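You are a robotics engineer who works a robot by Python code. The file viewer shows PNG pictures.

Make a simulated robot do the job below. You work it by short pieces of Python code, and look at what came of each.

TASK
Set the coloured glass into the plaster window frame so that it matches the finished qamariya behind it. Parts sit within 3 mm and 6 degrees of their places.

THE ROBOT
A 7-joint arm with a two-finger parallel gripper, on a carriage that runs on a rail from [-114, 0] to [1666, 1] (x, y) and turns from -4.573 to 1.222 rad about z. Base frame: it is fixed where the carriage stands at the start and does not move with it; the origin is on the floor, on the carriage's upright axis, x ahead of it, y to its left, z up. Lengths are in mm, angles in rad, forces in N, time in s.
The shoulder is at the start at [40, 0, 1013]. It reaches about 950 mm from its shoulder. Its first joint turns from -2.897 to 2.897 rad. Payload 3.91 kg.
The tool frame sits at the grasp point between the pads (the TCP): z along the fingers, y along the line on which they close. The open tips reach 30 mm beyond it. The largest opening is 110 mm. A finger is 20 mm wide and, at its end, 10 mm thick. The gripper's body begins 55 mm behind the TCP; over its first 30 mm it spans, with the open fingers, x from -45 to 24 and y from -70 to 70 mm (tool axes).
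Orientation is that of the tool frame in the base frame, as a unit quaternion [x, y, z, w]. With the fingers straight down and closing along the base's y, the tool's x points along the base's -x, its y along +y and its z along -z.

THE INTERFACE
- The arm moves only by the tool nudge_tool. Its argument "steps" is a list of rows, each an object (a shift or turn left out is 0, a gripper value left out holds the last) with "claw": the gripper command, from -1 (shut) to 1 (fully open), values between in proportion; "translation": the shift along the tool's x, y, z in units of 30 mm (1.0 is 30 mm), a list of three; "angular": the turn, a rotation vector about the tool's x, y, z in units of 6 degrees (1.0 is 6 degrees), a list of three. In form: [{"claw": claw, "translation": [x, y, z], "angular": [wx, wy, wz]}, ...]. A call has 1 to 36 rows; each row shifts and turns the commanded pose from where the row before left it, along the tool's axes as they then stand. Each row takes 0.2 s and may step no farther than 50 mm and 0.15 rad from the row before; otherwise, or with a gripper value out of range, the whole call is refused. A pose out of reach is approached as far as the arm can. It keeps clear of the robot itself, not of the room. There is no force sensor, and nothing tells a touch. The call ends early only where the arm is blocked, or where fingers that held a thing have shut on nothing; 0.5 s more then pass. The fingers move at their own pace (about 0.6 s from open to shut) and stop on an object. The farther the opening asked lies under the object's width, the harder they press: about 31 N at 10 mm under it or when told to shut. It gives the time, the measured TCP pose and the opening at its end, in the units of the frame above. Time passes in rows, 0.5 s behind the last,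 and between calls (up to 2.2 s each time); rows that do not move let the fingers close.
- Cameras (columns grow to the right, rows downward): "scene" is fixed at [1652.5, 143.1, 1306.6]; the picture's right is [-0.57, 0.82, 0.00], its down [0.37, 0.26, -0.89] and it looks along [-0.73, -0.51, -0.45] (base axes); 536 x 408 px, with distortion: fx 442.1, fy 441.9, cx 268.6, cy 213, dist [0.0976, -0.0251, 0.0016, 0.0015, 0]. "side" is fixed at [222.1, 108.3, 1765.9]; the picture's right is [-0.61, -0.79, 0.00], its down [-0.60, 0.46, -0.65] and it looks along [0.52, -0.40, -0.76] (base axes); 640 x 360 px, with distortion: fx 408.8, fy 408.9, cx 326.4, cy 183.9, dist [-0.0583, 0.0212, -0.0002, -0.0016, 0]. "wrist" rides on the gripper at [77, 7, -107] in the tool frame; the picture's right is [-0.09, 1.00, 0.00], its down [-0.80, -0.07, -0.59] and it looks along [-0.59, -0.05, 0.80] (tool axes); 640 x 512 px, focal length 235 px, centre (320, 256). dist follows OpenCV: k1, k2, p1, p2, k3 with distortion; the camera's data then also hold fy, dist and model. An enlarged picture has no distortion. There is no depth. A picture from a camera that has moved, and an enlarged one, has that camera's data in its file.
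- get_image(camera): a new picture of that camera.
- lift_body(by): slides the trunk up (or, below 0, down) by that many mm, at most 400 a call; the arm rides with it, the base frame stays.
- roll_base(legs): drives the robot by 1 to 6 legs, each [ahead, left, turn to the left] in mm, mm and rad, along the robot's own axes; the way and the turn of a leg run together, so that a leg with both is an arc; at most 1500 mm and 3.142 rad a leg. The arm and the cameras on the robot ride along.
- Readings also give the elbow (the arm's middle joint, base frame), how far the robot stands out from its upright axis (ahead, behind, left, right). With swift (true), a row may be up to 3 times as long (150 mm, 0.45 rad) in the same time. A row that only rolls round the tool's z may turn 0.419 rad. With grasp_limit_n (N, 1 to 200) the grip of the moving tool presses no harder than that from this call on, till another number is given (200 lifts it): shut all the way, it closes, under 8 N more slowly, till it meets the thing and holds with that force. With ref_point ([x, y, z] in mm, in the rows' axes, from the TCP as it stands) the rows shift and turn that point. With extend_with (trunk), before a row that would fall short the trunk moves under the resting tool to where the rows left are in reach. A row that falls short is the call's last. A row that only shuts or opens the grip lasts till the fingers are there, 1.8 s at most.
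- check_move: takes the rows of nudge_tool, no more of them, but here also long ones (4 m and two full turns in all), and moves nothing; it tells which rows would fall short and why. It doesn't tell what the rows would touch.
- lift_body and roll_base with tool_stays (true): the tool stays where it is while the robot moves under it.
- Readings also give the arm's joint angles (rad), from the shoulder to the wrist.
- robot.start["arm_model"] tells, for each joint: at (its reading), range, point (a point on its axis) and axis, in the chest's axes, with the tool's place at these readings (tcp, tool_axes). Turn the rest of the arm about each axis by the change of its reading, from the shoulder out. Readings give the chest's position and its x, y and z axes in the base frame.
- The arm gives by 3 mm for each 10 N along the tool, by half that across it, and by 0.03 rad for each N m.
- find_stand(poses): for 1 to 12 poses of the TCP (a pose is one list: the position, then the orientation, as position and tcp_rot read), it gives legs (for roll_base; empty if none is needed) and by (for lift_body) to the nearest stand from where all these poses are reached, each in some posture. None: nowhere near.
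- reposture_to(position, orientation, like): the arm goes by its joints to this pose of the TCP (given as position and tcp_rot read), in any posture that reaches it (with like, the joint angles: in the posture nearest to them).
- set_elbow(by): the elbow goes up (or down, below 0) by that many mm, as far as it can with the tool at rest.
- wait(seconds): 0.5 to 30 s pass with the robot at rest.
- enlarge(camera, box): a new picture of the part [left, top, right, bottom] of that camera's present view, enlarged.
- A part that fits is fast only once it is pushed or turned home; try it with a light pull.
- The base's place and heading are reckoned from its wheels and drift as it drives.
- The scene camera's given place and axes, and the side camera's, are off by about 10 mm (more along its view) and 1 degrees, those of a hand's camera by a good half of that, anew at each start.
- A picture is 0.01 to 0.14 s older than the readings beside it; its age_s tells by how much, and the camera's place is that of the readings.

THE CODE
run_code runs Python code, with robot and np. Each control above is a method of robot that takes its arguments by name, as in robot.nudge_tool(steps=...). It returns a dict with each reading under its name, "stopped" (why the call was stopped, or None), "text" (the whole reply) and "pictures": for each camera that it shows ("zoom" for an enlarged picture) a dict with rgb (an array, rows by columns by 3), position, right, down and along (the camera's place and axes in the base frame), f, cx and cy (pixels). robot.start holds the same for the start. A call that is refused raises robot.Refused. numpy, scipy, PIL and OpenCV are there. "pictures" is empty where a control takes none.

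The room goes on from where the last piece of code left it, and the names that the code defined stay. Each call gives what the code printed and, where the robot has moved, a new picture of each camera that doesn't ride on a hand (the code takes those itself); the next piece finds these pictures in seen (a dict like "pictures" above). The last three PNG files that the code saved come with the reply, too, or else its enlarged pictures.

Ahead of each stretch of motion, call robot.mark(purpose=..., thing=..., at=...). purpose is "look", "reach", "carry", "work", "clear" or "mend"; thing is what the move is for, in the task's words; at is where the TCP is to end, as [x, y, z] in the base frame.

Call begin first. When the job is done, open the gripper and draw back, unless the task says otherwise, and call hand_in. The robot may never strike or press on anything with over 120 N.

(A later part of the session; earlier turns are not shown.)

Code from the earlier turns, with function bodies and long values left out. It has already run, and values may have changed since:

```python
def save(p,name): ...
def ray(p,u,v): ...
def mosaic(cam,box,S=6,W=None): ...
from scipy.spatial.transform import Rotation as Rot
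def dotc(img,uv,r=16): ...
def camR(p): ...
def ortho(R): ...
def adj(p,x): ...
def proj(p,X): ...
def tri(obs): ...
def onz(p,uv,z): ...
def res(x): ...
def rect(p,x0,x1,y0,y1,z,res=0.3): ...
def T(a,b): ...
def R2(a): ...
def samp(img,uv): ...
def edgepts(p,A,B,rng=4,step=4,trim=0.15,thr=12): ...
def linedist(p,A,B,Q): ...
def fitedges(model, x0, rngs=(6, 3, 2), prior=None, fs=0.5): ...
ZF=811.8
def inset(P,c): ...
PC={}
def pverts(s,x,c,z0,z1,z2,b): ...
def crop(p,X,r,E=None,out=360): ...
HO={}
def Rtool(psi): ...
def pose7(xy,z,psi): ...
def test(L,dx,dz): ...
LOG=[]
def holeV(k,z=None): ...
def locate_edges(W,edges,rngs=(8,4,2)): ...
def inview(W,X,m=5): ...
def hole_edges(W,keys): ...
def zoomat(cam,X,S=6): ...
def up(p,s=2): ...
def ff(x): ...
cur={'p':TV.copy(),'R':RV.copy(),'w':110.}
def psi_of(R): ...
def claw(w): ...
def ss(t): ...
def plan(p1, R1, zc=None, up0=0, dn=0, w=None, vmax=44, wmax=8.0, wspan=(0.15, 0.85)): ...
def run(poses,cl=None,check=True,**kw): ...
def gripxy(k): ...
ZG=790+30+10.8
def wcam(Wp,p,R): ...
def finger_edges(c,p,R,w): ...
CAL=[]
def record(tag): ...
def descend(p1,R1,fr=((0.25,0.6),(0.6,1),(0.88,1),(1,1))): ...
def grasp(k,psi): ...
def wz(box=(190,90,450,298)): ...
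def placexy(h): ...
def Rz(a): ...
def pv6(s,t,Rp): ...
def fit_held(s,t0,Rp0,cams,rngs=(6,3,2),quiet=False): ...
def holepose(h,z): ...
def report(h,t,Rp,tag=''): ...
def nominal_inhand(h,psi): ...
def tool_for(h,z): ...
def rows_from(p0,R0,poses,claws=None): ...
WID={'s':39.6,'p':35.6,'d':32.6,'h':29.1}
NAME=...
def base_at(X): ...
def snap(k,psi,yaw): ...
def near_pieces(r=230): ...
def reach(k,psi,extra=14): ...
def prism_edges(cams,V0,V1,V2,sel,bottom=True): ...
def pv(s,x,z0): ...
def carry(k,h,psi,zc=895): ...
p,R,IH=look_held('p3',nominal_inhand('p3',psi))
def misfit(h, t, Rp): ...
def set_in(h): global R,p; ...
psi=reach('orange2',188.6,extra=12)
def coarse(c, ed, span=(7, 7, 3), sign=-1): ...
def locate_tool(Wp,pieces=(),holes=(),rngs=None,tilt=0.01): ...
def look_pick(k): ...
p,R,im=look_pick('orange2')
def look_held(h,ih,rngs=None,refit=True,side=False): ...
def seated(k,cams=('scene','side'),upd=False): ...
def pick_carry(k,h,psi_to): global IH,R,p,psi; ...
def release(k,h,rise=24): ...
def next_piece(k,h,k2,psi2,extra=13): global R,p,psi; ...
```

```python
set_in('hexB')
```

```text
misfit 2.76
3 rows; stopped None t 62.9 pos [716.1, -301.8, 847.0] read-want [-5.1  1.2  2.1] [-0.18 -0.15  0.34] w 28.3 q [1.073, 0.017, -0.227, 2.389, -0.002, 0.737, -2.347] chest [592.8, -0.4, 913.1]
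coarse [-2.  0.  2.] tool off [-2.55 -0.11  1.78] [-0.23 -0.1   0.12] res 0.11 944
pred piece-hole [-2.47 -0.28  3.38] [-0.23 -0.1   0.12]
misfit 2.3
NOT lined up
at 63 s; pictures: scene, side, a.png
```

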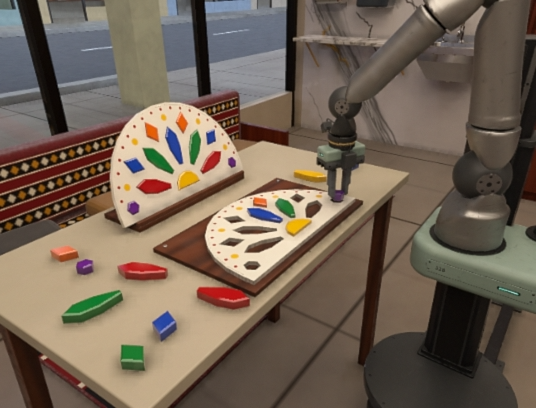

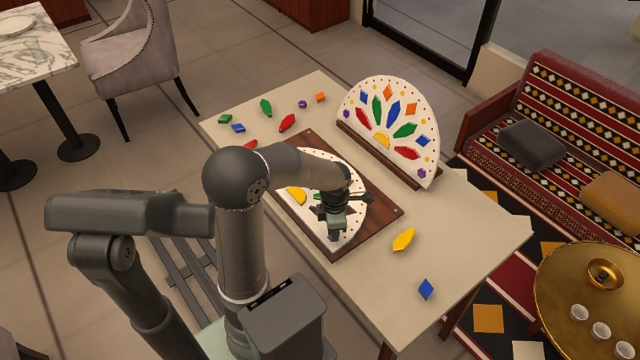

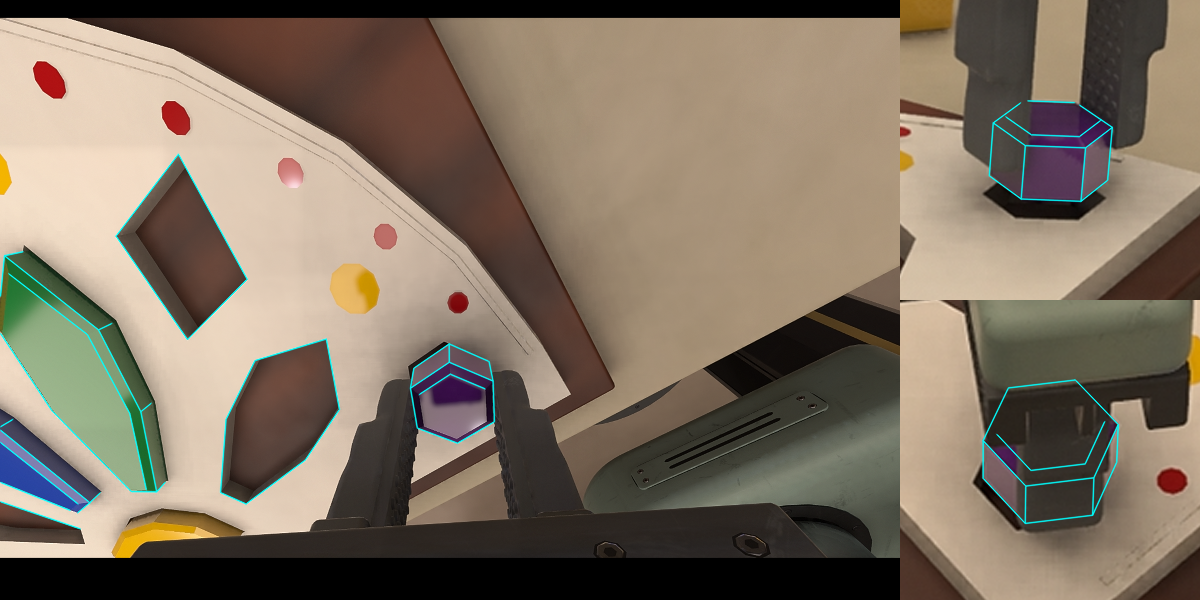

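```python
pc=np.array(LOG[1]['position']);Rc=Rot.from_quat(LOG[1]['tcp_rot']).as_matrix()
prev=LOG[1]
for r in LOG[2:]:
    p1=np.array(prev['position']);R1=Rot.from_quat(prev['tcp_rot']).as_matrix();pc0=pc.copy()
    for row in r['rows']:
        dR=Rot.from_rotvec(np.radians(np.array(row['angular'])*6)).as_matrix();dt=np.array(row['translation'])*30
        pc=pc+Rc@dt;Rc=Rc@dR;p1=p1+R1@dt;R1=R1@dR
    Rm=Rot.from_quat(r['tcp_rot']).as_matrix()
    print(len(r['rows']),(pc-pc0).round(1),'| cum',(r['position']-pc).round(1),np.degrees(Rot.from_matrix(Rm@Rc.T).as_rotvec()).round(2),'| step',(r['position']-p1).round(1),np.degrees(Rot.from_matrix(Rm@R1.T).as_rotvec()).round(2),'dq',((np.array(r['joint angles'])-prev['joint angles'])*1000).round().astype(int))
    prev=r
```

```text
11 [-263.7  119.6 -115.1] | cum [-1.5  1.4 -0.3] [-0.05  0.41  0.23] | step [-1.5  1.4 -0.3] [-0.05  0.41  0.23] dq [ 353  -42 -382  448   33 -387  253]
5 [ -3.    0.3 -23.8] | cum [-1.4 -0.1  0.3] [-0.17  0.3   0.1 ] | step [ 0.3 -1.4  0.5] [-0.12 -0.11 -0.12] dq [  56   77   28   21  112  -68 -117]
15 [424.2 -24.3  32.4] | cum [-1.2 -0.9 -1.9] [0.06 0.46 0.12] | step [-0.1 -1.7 -0.1] [0.24 0.16 0.01] dq [-650   64  565 -265 -125  145  293]
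3 [ 6.8  2.5 -6. ] | cum [-2.2 -0.5 -1.8] [-0.11  0.2  -0.05] | step [-0.9  0.4  0.2] [-0.17 -0.26 -0.17] dq [ -8  11   9   5   1 -25   5]
4 [  0.7  -0.1 -12.3] | cum [-2.   0.3 -0.3] [-0.15  0.12 -0.17] | step [0.3 0.8 1.5] [-0.04 -0.07 -0.12] dq [  0  21   3  11   7 -29  -3]
4 [-0.1  0.1 24.1] | cum [-2.3 -0.3 -1.3] [-0.15  0.12 -0.17] | step [-0.3 -0.6 -0.9] [0. 0. 0.] dq [ -9 -42  -7 -26 -19  66  19]
12 [-323.4   21.2  -18.2] | cum [-0.  -0.7 -0.3] [-0.03  0.53 -0.03] | step [ 2.2 -1.4  0.4] [0.13 0.41 0.14] dq [ 377 -241 -474  354 -105 -120  318]
5 [ -0.6  -0.3 -20.6] | cum [-3.4  0.2 -0.8] [ 0.    0.12 -0.17] | step [-3.1  1.  -0.5] [ 0.03 -0.41 -0.14] dq [  19   68  -14   26  100  -75 -112]
22 [ 322.1 -119.1   30.3] | cum [-0.2  0.  -0.2] [-0.06  0.01  0.16] | step [3.5 0.7 1.2] [-0.06 -0.11  0.33] dq [ -171   358   567  -637    31   267 -1925]
3 [-2.  -0.8 -6.5] | cum [-0.9 -0.1 -1. ] [ 0.1  -0.04 -0.28] | step [-0.7 -0.1 -0.8] [ 0.16 -0.05 -0.44] dq [ 4 17  0 -7  2 10  3]
5 [  0.1   0.2 -11.1] | cum [-0.8 -0.3 -0.2] [0.24 0.11 0.09] | step [ 0.  -0.2  0.8] [0.14 0.15 0.37] dq [  5  16   5  14   2 -28 -10]
4 [-0.1 -0.  24.1] | cum [-1.2  0.9 -1.2] [0.24 0.11 0.09] | step [-0.4  1.3 -1. ] [0. 0. 0.] dq [ -2 -35  -2 -24 -11  56   9]
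16 [-448.8 -223.   -17.8] | cum [ 1.1 -3.9  1. ] [0.04 0.26 0.01] | step [ 2.  -4.1  2.3] [-0.2   0.15 -0.08] dq [ 752  503 -326 -756  328  330  434]
5 [  0.6   2.2 -19.3] | cum [ 2.1 -2.2  0.5] [-0.11  0.35  0.02] | step [ 1.1  1.7 -0.5] [-0.15  0.09  0.  ] dq [-21  12 -25  51  30 -46 -19]
15 [397.4 180.3  29.6] | cum [-0.6 -1.8 -1.6] [-0.01  0.17 -0.05] | step [-2.8  0.3  0.7] [ 0.1  -0.18 -0.07] dq [-1122  -314  -371   678   105  -190  1944]
5 [ -0.7  -0.6 -16.1] | cum [0.4 0.8 0.9] [-0.23  0.11  0.07] | step [1.  2.5 2.5] [-0.22 -0.06  0.12] dq [ 19  12  24  20  24 -31 -29]
5 [-0.1  0.  22.8] | cum [-2.3 -0.7 -0.8] [0.09 0.16 0.07] | step [-2.8 -1.5 -1.7] [0.32 0.05 0.  ] dq [-10 -30 -21 -27 -36  50  26]
10 [-216.7 -127.8  -15.8] | cum [-1.1 -0.8  0.2] [0.12 0.44 0.08] | step [1.1 0.1 0.6] [0.03 0.28 0.01] dq [ 557  224   14 -300  116  123 -196]
5 [  0.7  -0.1 -19.8] | cum [-1.3 -1.9  1. ] [-0.06  0.36  0.13] | step [-0.  -1.1  0.8] [-0.19 -0.08  0.05] dq [  5  17  19  25  20 -44  -7]
21 [200.1 192.   28. ] | cum [-1.5 -2.  -2.1] [-0.13  0.38 -0.04] | step [ 0.  -0.6 -1.6] [-0.06  0.02 -0.17] dq [ -278  -517   470   509  -519  -291 -1682]
3 [-1.3  0.7 -2. ] | cum [-1.5 -0.7  0.5] [-0.05  0.05  0.05] | step [-0.   1.3  2.6] [ 0.07 -0.33  0.09] dq [  9  -3   5   7   7  -2 -21]
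5 [  0.1  -0.5 -13. ] | cum [-0.4 -1.3 -1.4] [ 0.26 -0.04  0.1 ] | step [ 1.2 -0.6 -1.9] [ 0.31 -0.09  0.05] dq [  5  28   7   6  12 -23  -5]
4 [-0.  -0.1 24.1] | cum [-0.9 -0.5  1. ] [ 0.   -0.04  0.1 ] | step [-0.5  1.   2.4] [-0.26 -0.   -0.  ] dq [-42 -37 -51 -25 -10  65   5]
12 [-271.5 -183.   -17.3] | cum [-1.9 -2.5 -0.4] [ 0.    0.15 -0.02] | step [-1.4 -1.6 -1.3] [ 0.    0.19 -0.12] dq [ 726  351   70 -509   87  169 -672]
5 [  0.9   1.3 -18.6] | cum [-0.5 -3.5 -0.5] [0.14 0.56 0.02] | step [ 1.5 -0.9 -0.1] [0.13 0.42 0.04] dq [ 44   5  74  27 -42 -51  31]
12 [157.9 270.6  29. ] | cum [ 1.  -0.1 -1.7] [0.   0.1  0.05] | step [ 1.3  3.4 -0.3] [-0.13 -0.46  0.03] dq [-410 -647   90  868 -213 -254  501]
3 [-2.2 -1.1 -3.1] | cum [-2.1 -0.1 -0.6] [-0.21  0.08  0.18] | step [-3.1 -0.   1.1] [-0.21 -0.02  0.13] dq [  3   1  -5   3 -12  -7  -1]
at 63 s; pictures: none, as the robot has not moved
```

```python
BASE_I=1
def cums():
    pc=np.array(LOG[BASE_I]['position']);Rc=Rot.from_quat(LOG[BASE_I]['tcp_rot']).as_matrix();P=[pc];C=[np.zeros(3)]
    for r in LOG[BASE_I+1:]:
        for row in r['rows']:
            pc=pc+Rc@(np.array(row['translation'])*30);Rc=Rc@Rot.from_rotvec(np.radians(np.array(row['angular'])*6)).as_matrix()
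        P.append(pc);C.append(r['position']-pc)
    return np.array(P),np.array(C)
def scatter():
    P,C=cums();A=np.c_[np.ones(len(P)),(P-P[-1])[:,:2]/300]
    m=np.linalg.solve(A.T@A+np.diag([0.01,0.7,0.7]),A.T@C)[0]
    return C[-1]-m
def set_in(h,gain=0.75):
    global p,R
    cur['p'],cur['R']=p,R; record(h+' hover')
    e=scatter();cur['p']=p-gain*e
    t=p+R@IH[0];m=misfit(h,t,R@IH[1]);m2=misfit(h,t-gain*e,R@IH[1]);print('misfit',round(m,2),round(m2,2),'scatter',e.round(2))
    zt=max(801.6,ZF+0.7+30-IH[0][2])
    def target(z):
        th,Rh=holepose(h,z);rv=Rot.from_matrix(Rh@IH[1].T@R.T).as_rotvec()*[0.6,0.6,0.8]
        Rt=Rot.from_rotvec(rv).as_matrix()@R;return th-Rt@IH[0],Rt
    z0=(t-gain*e)[2]
    if max(m,m2)>1.5:
        f0=np.clip((z0-ZF-1)/(z0-ZF+3),0.1,0.7)
        run(descend(*target(ZF-3),fr=((f0*0.5,0.7),(f0,1),(f0+0.55*(1-f0),1),(1,1))))
        p,R,ih2=look_held(h,IH,refit=False)
        t=p+R@IH[0];m=misfit(h,t,R@IH[1]);print('misfit',round(m,2))
        if t[2]>ZF-1.0 or m>1.3: print('NOT entered');return False
        pt=cur['p']+np.r_[-0.3*(t[:2]-HO[h]['x'][:2]),zt-(ZF-3)-0.4*(t[2]-ZF+3)]
        run(descend(pt,cur['R'],fr=((0.4,1),(0.85,1),(1,1))))
    else:
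        f0=np.clip((z0-ZF-0.5)/(z0-zt),0.08,0.5)
        run(descend(*target(zt),fr=((f0*0.7,1),(f0+0.15*(1-f0),1),(f0+0.55*(1-f0),1),(f0+0.88*(1-f0),1),(1,1))))
    p,R,_=look_held(h,IH,refit=False)
    return True
set_in('hexB')
```

```text
misfit 2.3 1.78 scatter [-0.79 -0.01  0.1 ]
4 rows; stopped None t 64.1 pos [719.7, -301.8, 841.1] read-want [-1.4  1.1  0.8] [0.3  0.12 0.32] w 28.3 q [1.068, 0.037, -0.223, 2.391, 0.0, 0.723, -2.34] chest [592.8, -0.4, 913.1]
coarse [ 0.5  0.  -1. ] tool off [ 0.5  -0.05 -0.15] [0.24 0.22 0.08] res 0.11 918
pred piece-hole [ 0.35  0.12 -3.15] [0.15 0.18 0.11]
misfit 0.37
3 rows; stopped None t 64.9 pos [719.5, -303.7, 833.6] read-want [-1.5 -0.7  0.4] [0.46 0.08 0.32] w 28.3 q [1.07, 0.054, -0.225, 2.396, 0.007, 0.702, -2.349] chest [592.8, -0.4, 913.1]
coarse [ 0.5 -0.5 -1. ] tool off [-0.06 -0.49  0.26] [0.32 0.22 0.08] res 0.13 873
pred piece-hole [-0.32 -0.29 -9.88] [0.23 0.18 0.1 ]
at 65 s; pictures: scene, side, a.png
```

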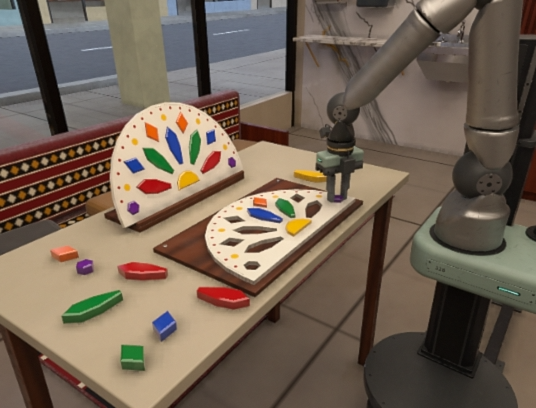

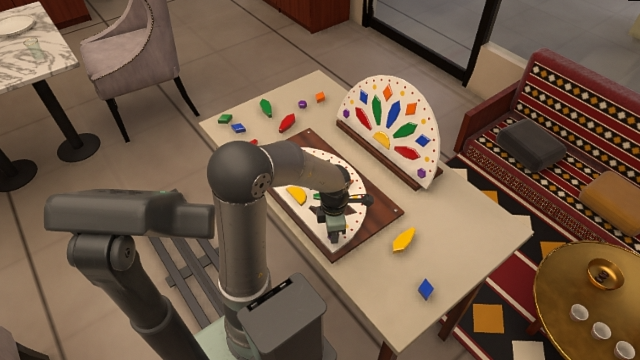

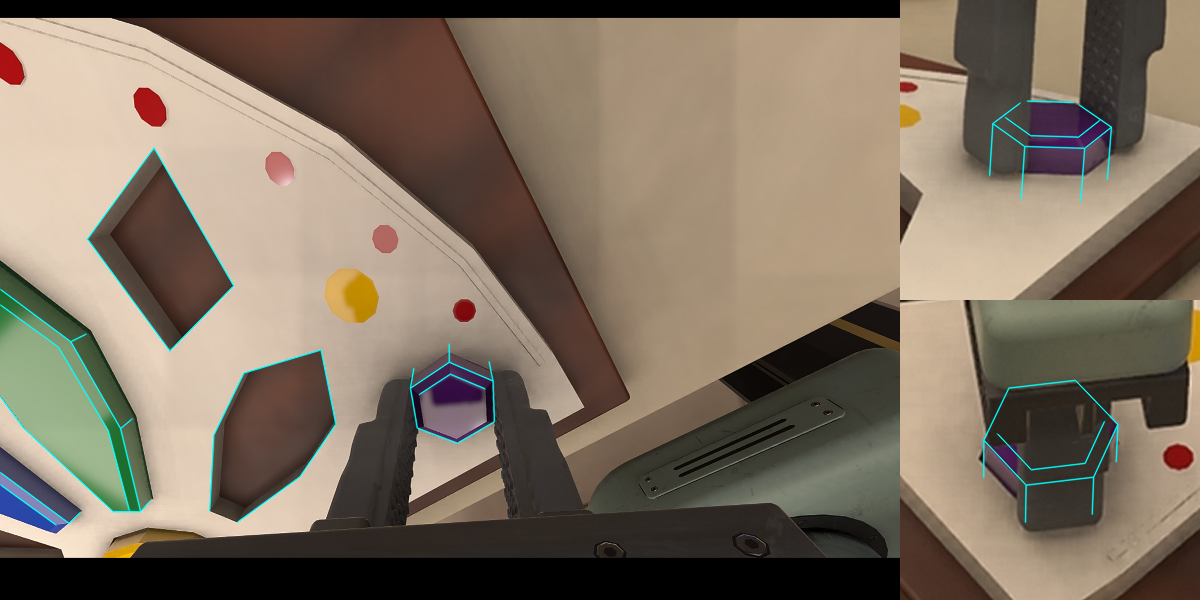

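```python
def pick_carry(k,h,psi_to):
    global p,R,IH,psi
    cur['p'],cur['R']=p,R; record(k+' hover'); cur['p']=p-0.7*scatter()
    r=grasp(k,psi); assert abs(r['gripper_width']-WID[PC[k]['s']]+0.4)<1.5
    psi=carry(k,h,psi_to)
    p,R,IH=look_held(h,nominal_inhand(h,psi))
next_piece('purple2','hexB','blue2',172.7,extra=14)
```

```text
4 rows; stopped None t 66.4 pos [720.5, -304.4, 857.8] read-want [-0.5 -1.4  0.6] [0.3  0.12 0.32] w 38.2 q [1.065, 0.005, -0.227, 2.365, -0.009, 0.78, -2.332] chest [592.8, -0.4, 913.1]
12 rows; stopped None t 69.0 pos [447.6, -394.4, 838.6] read-want [-5.2 -0.5 -1.5] [ 0.23 -0.01  0.08] w 46.3 q [1.497, 0.356, -0.602, 2.026, 0.264, 0.84, -2.122] chest [592.8, -0.4, 913.1]
coarse [-0.5  1.5  0. ] tool off [-0.57  1.57 -0.31] [-0.    0.09 -0.05] res 0.08 394
seated purple2 [-0.66 -0.27] -0.05 z 801.74 0.07 195
at 69 s; pictures: scene, side, a.png
```

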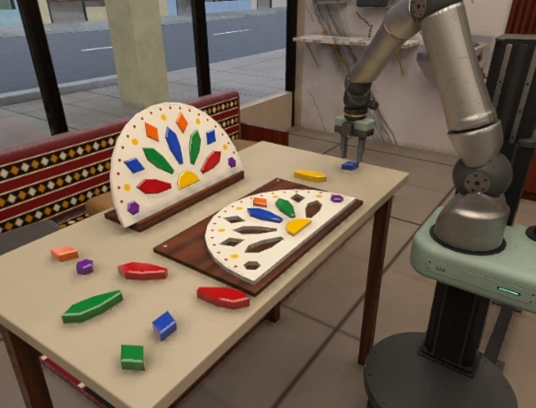

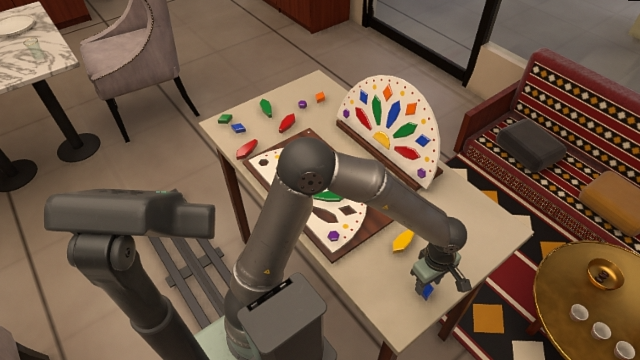

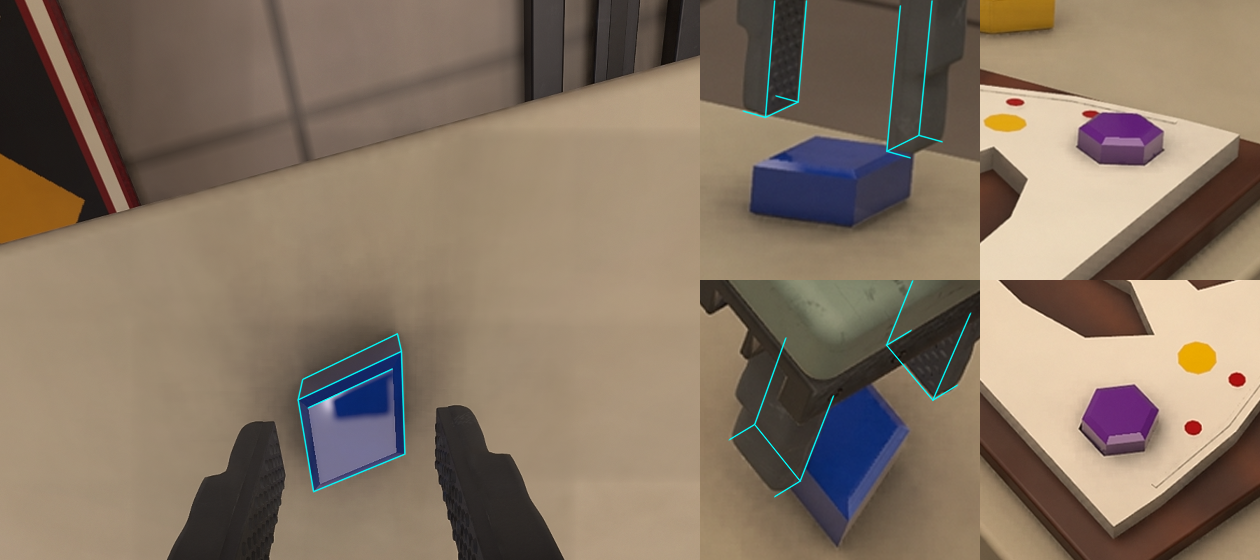

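```python
pick_carry('blue2','d4',70.4)
```

```text
5 rows; stopped None t 70.6 pos [448.4, -395.0, 819.4] read-want [-4.4 -1.1 -1.5] [ 0.34 -0.02  0.08] w 32.1 q [1.518, 0.394, -0.581, 2.037, 0.295, 0.798, -2.149] chest [592.8, -0.4, 913.1]
16 rows; stopped None t 74.3 pos [768.2, -395.0, 848.6] read-want [ 1.3 -1.2  0.2] [ 0.32 -0.06  0.42] w 32.1 q [0.637, 0.314, -0.7, 2.075, 0.271, 0.846, 0.412] chest [592.8, -0.4, 913.1]
coarse [ 2.  -1.5  1. ] tool off [ 2.42 -1.96 -0.08] [ 0.6  -0.12  0.19] res 0.18 1228
pred piece-hole [ 2.5  -1.53  5.62] [ 0.6  -0.12  0.19]
wrist 0.05 205 piece-hole [ 1.9  -2.47  5.72] [0.75 0.4  0.23]
all 0.09 286 piece-hole [ 1.95 -2.38  5.87] [0.78 0.26 0.27]
in hand [-0.986 -0.237 40.54 ]
at 74 s; pictures: scene, side, a.png
```

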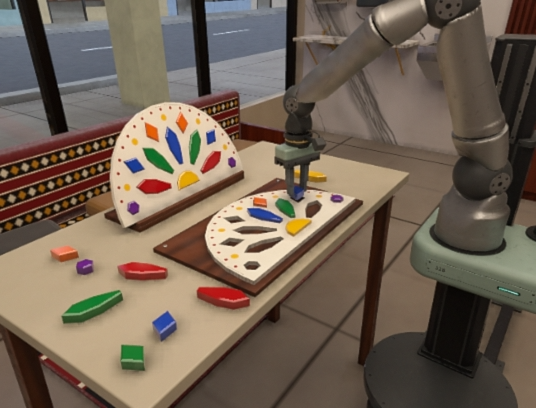

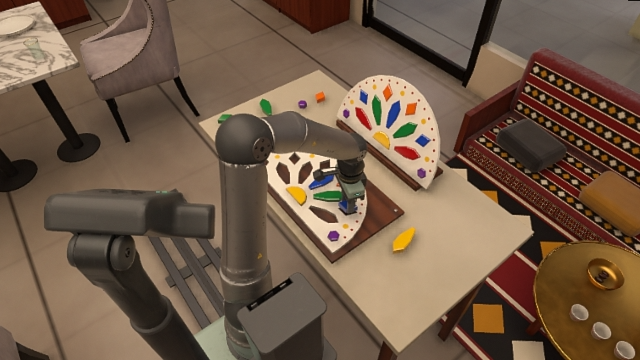

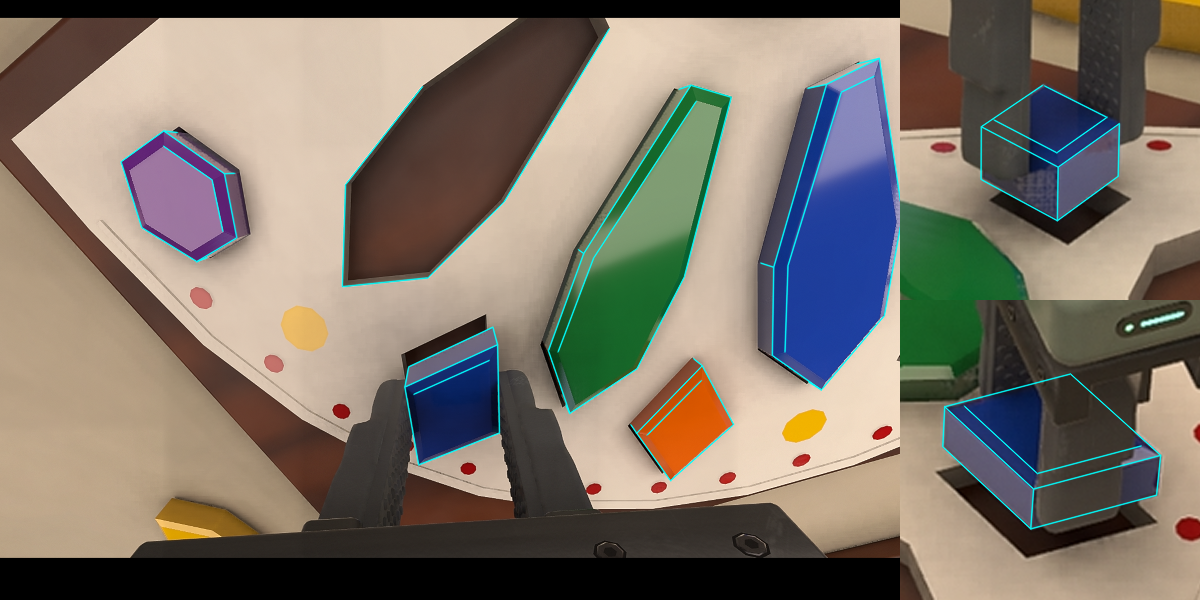

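```python
set_in('d4')
```

```text
misfit 2.69 2.53 scatter [2.33 0.04 0.15]
4 rows; stopped None t 75.3 pos [766.6, -391.3, 838.3] read-want [-0.6  1.7 -1.2] [-0.1   0.02 -0.13] w 32.1 q [0.641, 0.319, -0.695, 2.101, 0.288, 0.81, 0.405] chest [592.8, -0.4, 913.1]
coarse [1.5 1.  0. ] tool off [ 0.95  0.71 -0.46] [ 0.   -0.09 -0.24] res 0.24 1276
pred piece-hole [ 1.01  0.72 -3.46] [ 0.31  0.01 -0.19]
misfit 0.8
3 rows; stopped None t 76.2 pos [765.1, -392.3, 832.1] read-want [-1.8  1.  -0.7] [-0.1   0.02 -0.13] w 32.1 q [0.653, 0.333, -0.686, 2.105, 0.304, 0.796, 0.387] chest [592.8, -0.4, 913.1]
coarse [ 0.5 -0.5  0. ] tool off [ 0.3  -0.39  0.03] [ 0.05 -0.19 -0.27] res 0.23 1233
pred piece-hole [ 0.13 -0.56 -9.63] [ 0.37 -0.09 -0.21]
at 76 s; pictures: scene, side, a.png
```

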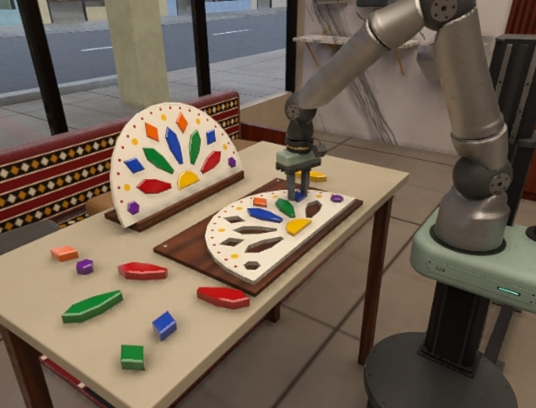

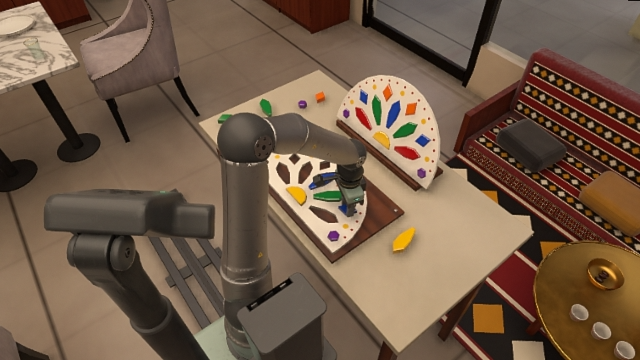

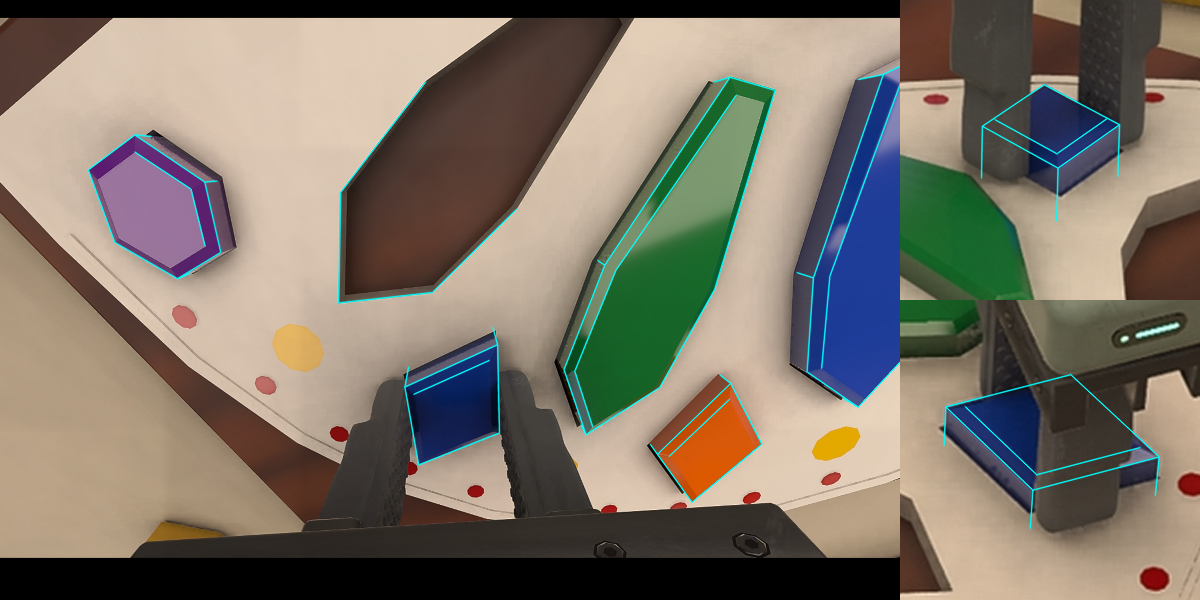

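```python
next_piece('blue2','d4','red1',107.9,extra=10.5)
```

```text
4 rows; stopped None t 77.7 pos [764.8, -393.4, 855.6] read-want [-2.1 -0.1 -1.2] [-0.1   0.02 -0.13] w 41.9 q [0.628, 0.291, -0.709, 2.08, 0.258, 0.852, 0.426] chest [592.9, -0.4, 913.1]
14 rows; stopped None t 81.0 pos [1183.0, -287.8, 837.2] read-want [ 4.5  3.2 -2.9] [-0.32 -0.05 -0.05] w 46.0 q [0.267, 0.761, -0.36, 1.304, 0.269, 1.121, 0.606] chest [592.7, -0.4, 913.1]
coarse [ 4.5 -1.  -2. ] tool off [ 4.25 -1.04 -2.32] [-0.06  0.   -0.14] res 0.09 668
seated blue2 [-0.01 -0.56] -0.25 z 801.86 0.05 213
at 81 s; pictures: scene, side, a.png
```

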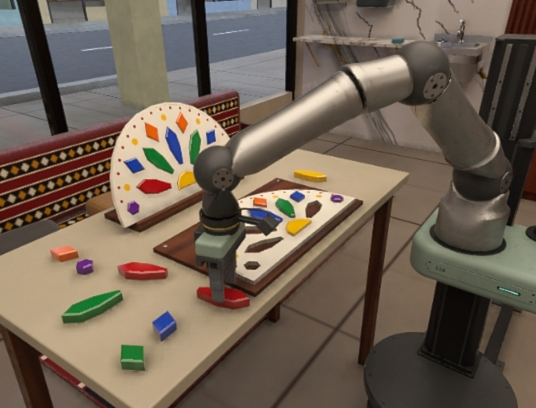

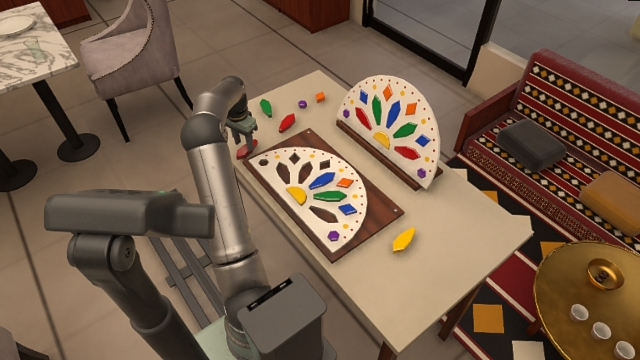

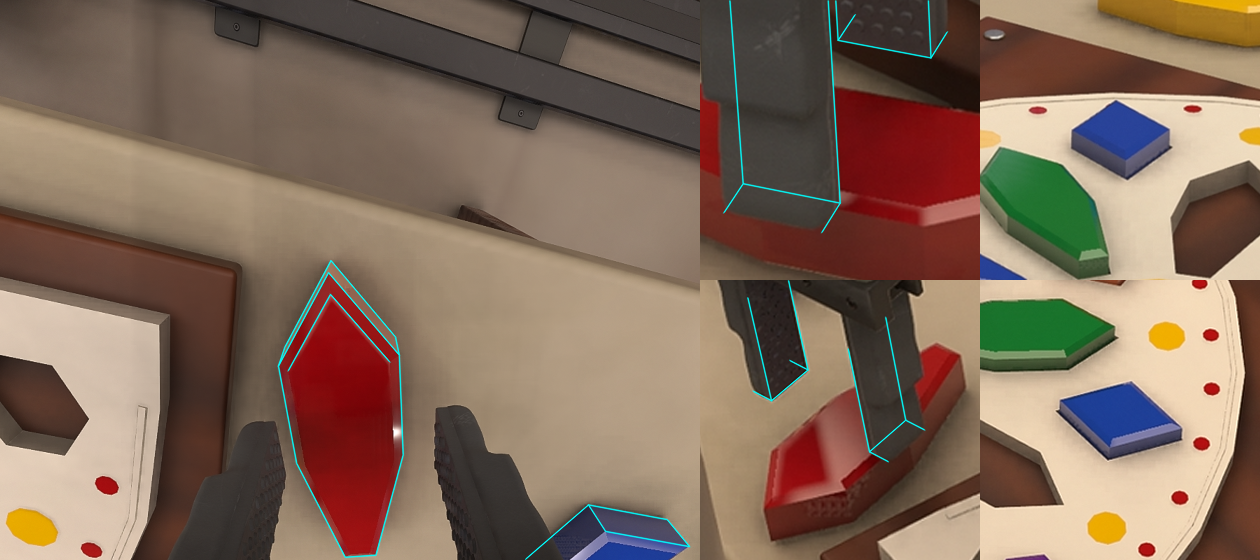

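```python
KK=np.array([1.012,1.012,1.005]); GPD=[]; STAND=0; SX=0.0
def add_gp(pV,RV_,r):
    P,_=cums();i=[j for j,q in enumerate(LOG) if q is r][0]-BASE_I
    GPD.append((np.r_[pV[0]-SX,pV[1],RV_[0,0],RV_[1,0],STAND],pV-P[i]/KK))
for tag,a,b,r in CAL: add_gp(a,b,r)
def record(tag): CAL.append((tag,cur['p'].copy(),cur['R'].copy(),LOG[-1]));add_gp(cur['p'],cur['R'],LOG[-1])
def kern(A,B):
    a=A[:,:2]-[700,-400];b=B[:,:2]-[700,-400];same=(A[:,4,None]==B[None,:,4])
    return 1e4*same+(1+0.2*same)*(a@b.T)*(2/300)**2+1.3**2*np.exp(-((a[:,None]-b[None])**2).sum(-1)/2/250**2)+0.5*(A[:,2:4]@B[:,2:4].T)
def gp(xy,psi,data=None):
    D=data or GPD;X=np.array([d[0] for d in D]);Y=np.array([d[1] for d in D])
    q=np.array([[xy[0]-SX,xy[1],np.cos(np.radians(psi)),np.sin(np.radians(psi)),STAND]])
    return (kern(q,X)@np.linalg.solve(kern(X,X)+np.eye(len(X)),Y))[0]
X=np.array([d[0] for d in GPD]);Y=np.array([d[1] for d in GPD]);Ki=np.linalg.inv(kern(X,X)+np.eye(len(X)));print('LOO',((Ki@Y)/np.diag(Ki)[:,None]).std(0))
def aim(xy,psi):
    n=cums()[0][-1]/KK+gp(xy,psi);d=n-cur['p'];print('aim shift',d.round(2));assert np.abs(d).max()<7;cur['p']=n
def carry(k,h,psi,zc=895):
    psi=snap(k,psi,HO[h]['x'][2]);g=placexy(h);aim(g,psi)
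    robot.mark(purpose='carry',thing=NAME[k],at=base_at(np.r_[g,ZG+12]))
    run(*plan(np.r_[g,ZG+22+5.5],Rtool(psi),zc=zc,up0=15,dn=10))
    return psi
def reach(k,psi,extra=14,zc=885):
    psi=snap(k,psi,PC[k]['x'][2]);g=gripxy(k);aim(g,psi)
    robot.mark(purpose='reach',thing=NAME[k],at=base_at(np.r_[g,ZG]))
    run(*plan(np.r_[g,850],Rtool(psi),zc=zc,dn=4,w=WID[PC[k]['s']]+extra))
    return psi
pick_carry('red1','p5',197.7)
```

```text
LOO [0.982 0.768 0.8  ]
5 rows; stopped None t 82.4 pos [1178.5, -287.4, 820.3] read-want [ 0.   3.6 -0.6] [ 0.    0.   -0.05] w 35.4 q [0.269, 0.77, -0.353, 1.34, 0.274, 1.082, 0.599] chest [592.8, -0.4, 913.1]
aim shift [-3.69  1.35  0.45]
15 rows; stopped None t 85.8 pos [787.7, -333.0, 846.8] read-want [-3.2 -0.9 -1.6] [-0.26  0.19 -0.12] w 35.4 q [0.82, 0.145, -0.332, 2.238, 0.063, 0.764, -1.503] chest [592.8, -0.4, 913.1]
coarse [-1. -1. -2.] tool off [-0.9  -0.99 -1.66] [-0.14  0.22 -0.25] res 0.13 933
pred piece-hole [-1.06 -1.08  4.05] [-0.14  0.22 -0.25]
wrist 0.11 374 piece-hole [-0.   -0.94  5.05] [-0.38  0.46 -0.1 ]
all 0.17 511 piece-hole [ 0.07 -0.93  4.86] [-0.39  0.4  -0.11]
in hand [ 1.883 -0.198 39.991]
at 86 s; pictures: scene, side, a.png
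```

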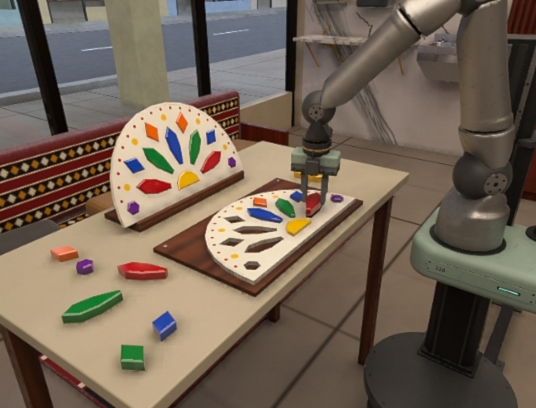

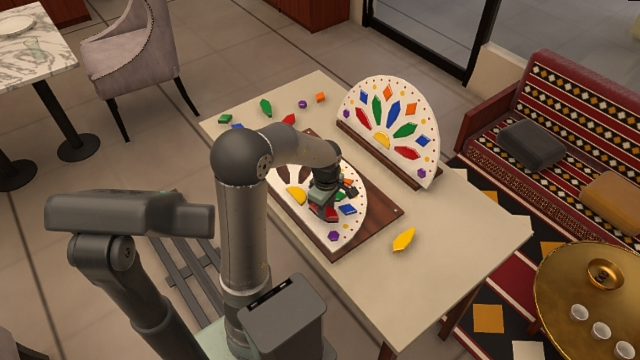

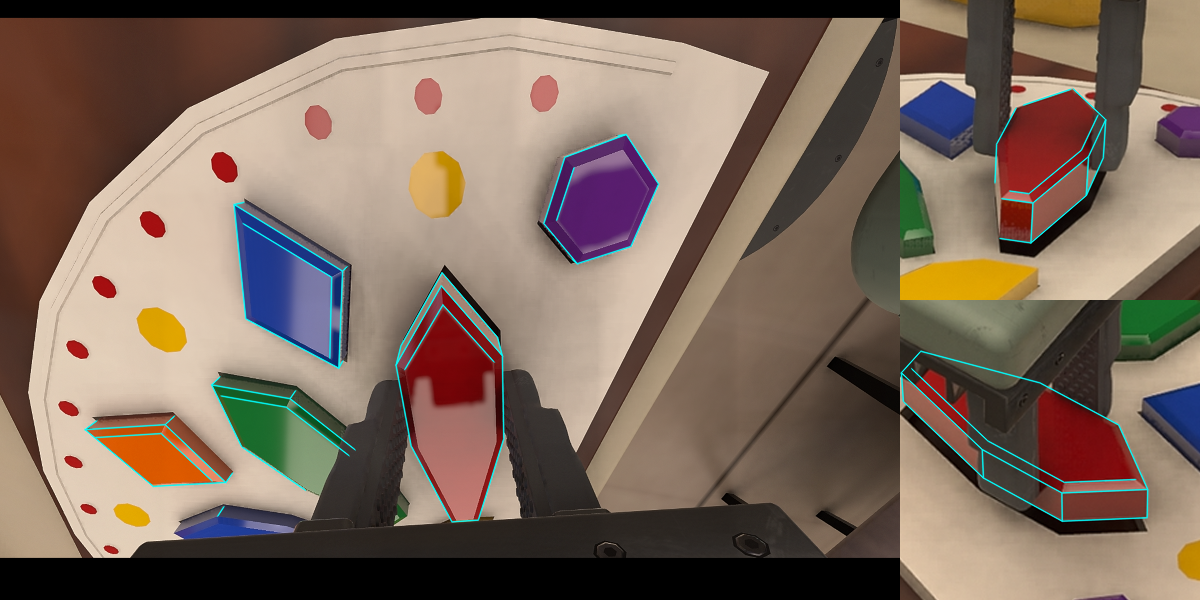

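```python
set_in('p5')
```

```text
misfit 0.94 1.85 scatter [-2.26 -1.93 -1.52]
4 rows; stopped None t 86.8 pos [788.2, -331.5, 839.9] read-want [-1.6  0.8  1. ] [-0.06 -0.21  0.38] w 35.4 q [0.829, 0.159, -0.33, 2.244, 0.08, 0.747, -1.527] chest [592.8, -0.3, 913.1]
coarse [ 0. -1.  1.] tool off [-0.51 -0.72  1.37] [ 0.03 -0.07  0.22] res 0.13 941
pred piece-hole [-0.45 -0.71 -1.63] [-0.13  0.09  0.2 ]
misfit 0.93
3 rows; stopped None t 87.7 pos [788.4, -332.2, 831.9] read-want [-1.5 -0.1 -0.2] [ 0.06 -0.19  0.38] w 35.4 q [0.833, 0.176, -0.328, 2.251, 0.091, 0.726, -1.538] chest [592.8, -0.3, 913.1]
coarse [ 0. -1.  0.] tool off [-0.25 -1.04  0.41] [ 0.19 -0.11  0.21] res 0.14 945
pred piece-hole [-0.03 -0.71 -9.44] [0.03 0.05 0.19]
at 88 s; pictures: scene, side, a.png
```

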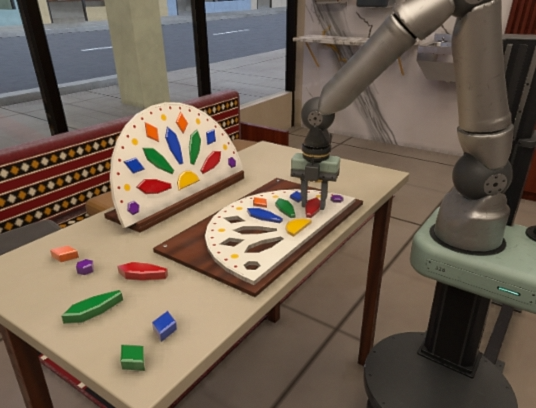

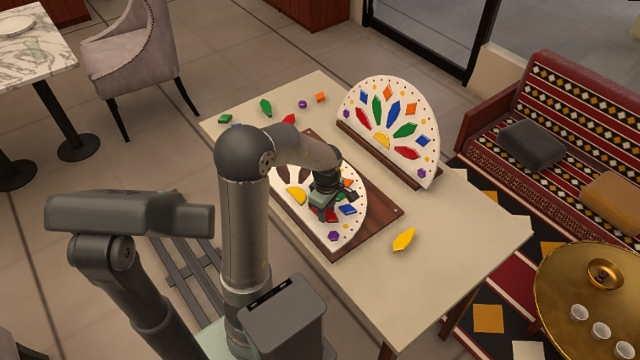

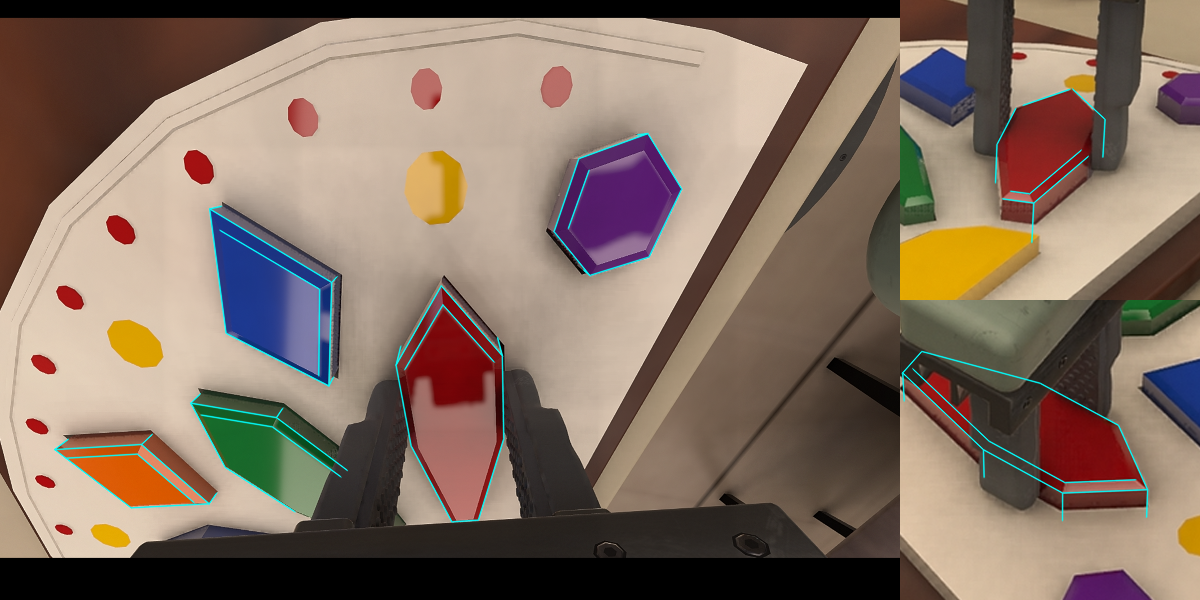

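```python
release('red1','p5',rise=48)
robot.mark(purpose='reach',thing=NAME['blue1'],at=base_at(np.r_[gripxy('blue1'),ZG]))
before=np.array(LOG[-1]['position'])
r=robot.roll_base(legs=[[490,0,0]]); print(r['text']); r.pop('pictures',None); LOG.append(r)
d=(np.array(r['position'])-before);print(d)
cur['p']=cur['p']+d*[1/1.005,1,1]; BASE_I=len(LOG)-1; STAND=1; SX=d[0]
coarse.__defaults__=((12,8,3),-1)
p,R,im=look_pick('blue1')
coarse.__defaults__=((7,7,3),-1)
save(np.hstack([im,seated('red1')]),'a.png')
```

```text
5 rows; stopped None t 89.4 pos [786.8, -330.4, 881.0] read-want [-3.1  1.7  0.9] [ 0.06 -0.19  0.38] w 43.9 q [0.815, 0.079, -0.337, 2.197, 0.04, 0.871, -1.492] chest [592.8, -0.4, 913.1]
clock: 92.4
position: [1285.7, -332.2, 880.7]
tcp_rot: [-0.157, 0.988, 0.001, 0.003]
gripper_width: 43.9
joint angles: [0.815, 0.08, -0.337, 2.196, 0.04, 0.871, -1.492]
elbow: [1167.4, -56.5, 1290.9]
trunk travel left (down, up): [-359.0, 231.0]
robot x, y, heading: [1094.2, 2.8, -0.001]
stands out: [785.0, 1415.0, 232.0, 393.0]
chest position: [1091.3, 0.8, 914.3]
chest axes: [[1.0, 0.0016, 0.0], [-0.0016, 1.0, 0.0], [0.0, 0.0, 1.0]]
[498.9  -1.8  -0.3]
coarse [-3.  1.  1.] tool off [-3.11  0.39  1.49] [0.1  0.08 0.26] res 0.12 951
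seated red1 [ 0.04 -0.69] -0.08 z 801.72 0.1 293
at 92 s; pictures: scene, side, a.png
```

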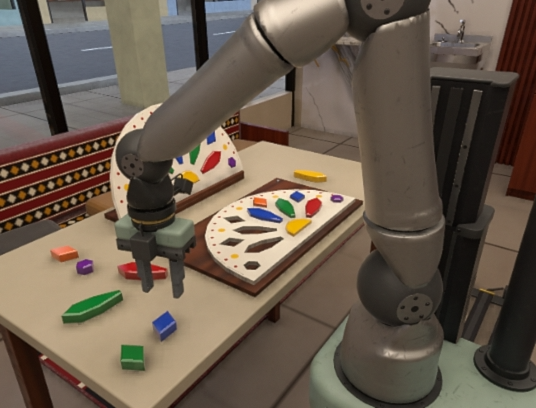

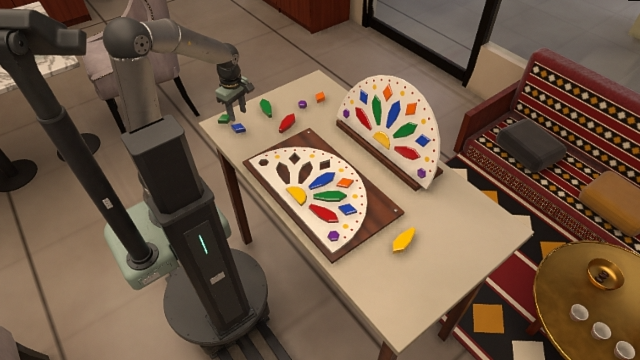

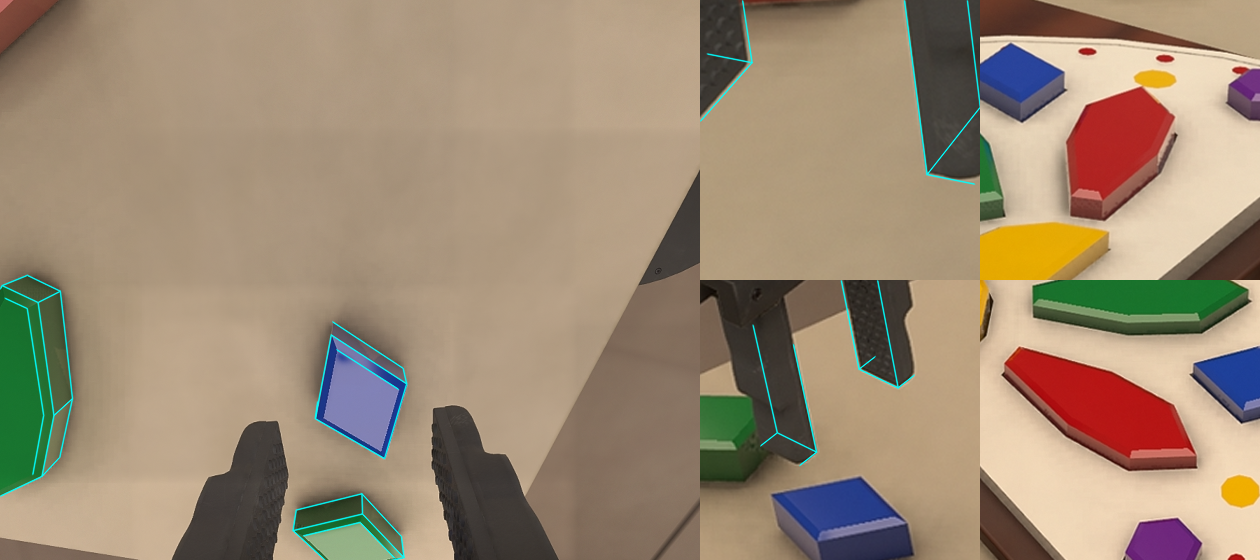

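```python
cur['p'],cur['R']=p,R; record('stand2'); OFF=p-np.array(LOG[-1]['position'])
k='blue1';psi=snap(k,180.4,PC[k]['x'][2])
ps,cl=plan(np.r_[gripxy(k),ZG+0.5],Rtool(psi),dn=22,w=49)
r=run(ps+[ps[-1]],cl+[-1]); assert abs(r['gripper_width']-32.2)<1.5
psi=carry(k,'d1',109.3)
p,R,IH=look_held('d1',nominal_inhand('d1',psi),side=True)
```

```text
6 rows; stopped None t 95.4 pos [1295.1, -326.5, 819.9] read-want [-0.6  1.9 -1. ] [ 0.11 -0.11  0.21] w 31.8 q [0.796, 0.199, -0.34, 2.269, 0.11, 0.689, -1.227] chest [1091.8, 0.8, 914.3]
aim shift [0.84 0.79 1.52]
13 rows; stopped None t 98.4 pos [1036.9, -396.4, 842.5] read-want [-2.1 -3.1 -5.4] [-0.01 -0.41  0.01] w 31.8 q [1.187, 0.298, -0.712, 2.115, 0.278, 0.819, -0.834] chest [1091.7, 0.7, 914.3]
coarse [ 0.5 -1.5 -3. ] tool off [-0.33 -2.82 -5.23] [ 0.21 -0.28 -0.13] res 0.2 1204
pred piece-hole [-0.12 -2.67  0.47] [ 0.21 -0.28 -0.13]
wrist 0.04 206 piece-hole [-0.55 -2.04  0.95] [ 0.17 -0.14 -0.18]
all 0.12 411 piece-hole [-0.52 -1.96  1.12] [ 0.21 -0.25 -0.15]
in hand [ 0.799 -0.133 40.155]
at 98 s; pictures: scene, side, a.png
```

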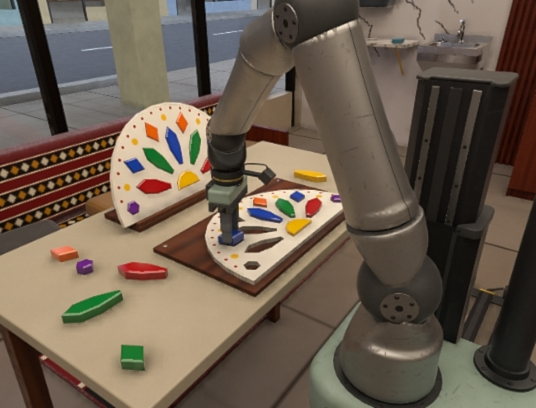

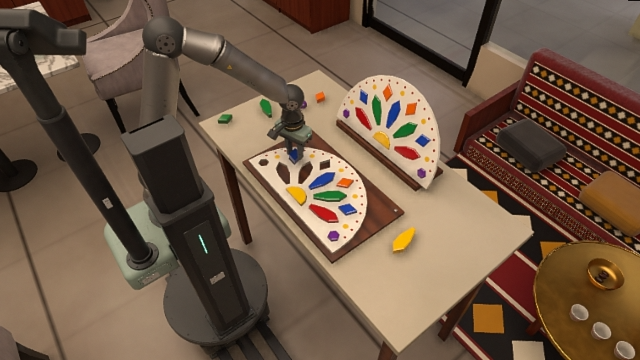

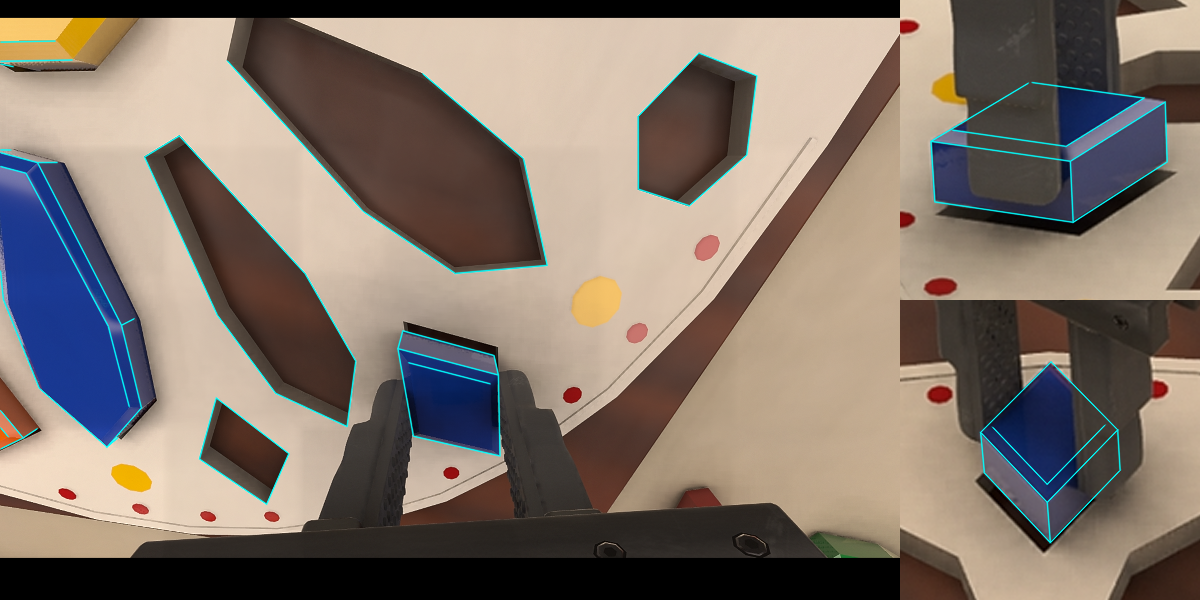

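```python
coarse.__defaults__=((7,7,5),-1)
def scatter():
    P,C=cums();A=np.c_[np.ones(len(P)),(P-P[-1])[:,:2]/300]
    m=np.linalg.solve(A.T@A+np.diag([0.01,1.5,1.0]),A.T@C)[0]
    return C[-1]-m
def carry(k,h,psi,zc=895):
    psi=snap(k,psi,HO[h]['x'][2]);g=placexy(h);aim(g,psi)
    robot.mark(purpose='carry',thing=NAME[k],at=base_at(np.r_[g,ZG+12]))
    run(*plan(np.r_[g,ZG+22+6.5],Rtool(psi),zc=zc,up0=15,dn=10))
    return psi
set_in('d1',gain=0.6)
```

```text
misfit 2.04 1.63 scatter [ 0.85 -0.7  -0.83]
4 rows; stopped None t 99.4 pos [1036.7, -393.2, 840.7] read-want [-2.6  0.9  2.2] [-0.41  0.08  0.27] w 31.8 q [1.18, 0.293, -0.714, 2.133, 0.271, 0.799, -0.831] chest [1091.7, 0.8, 914.3]
coarse [-0.5  1.   2. ] tool off [-0.1   0.99  1.62] [-0.19  0.23 -0.06] res 0.21 1177
pred piece-hole [-0.26  0.86 -1.38] [-0.1   0.13 -0.09]
misfit 0.89
3 rows; stopped None t 100.1 pos [1037.0, -394.3, 833.3] read-want [-2.4  0.   1.9] [-0.41  0.08  0.11] w 31.8 q [1.19, 0.309, -0.705, 2.138, 0.288, 0.78, -0.845] chest [1091.8, 0.7, 914.3]
coarse [-1.  1.  1.] tool off [-0.33  0.88  1.04] [-0.16  0.24 -0.07] res 0.21 1105
pred piece-hole [-0.42  0.51 -9.06] [-0.08  0.14 -0.1 ]
at 100 s; pictures: scene, side, a.png
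```

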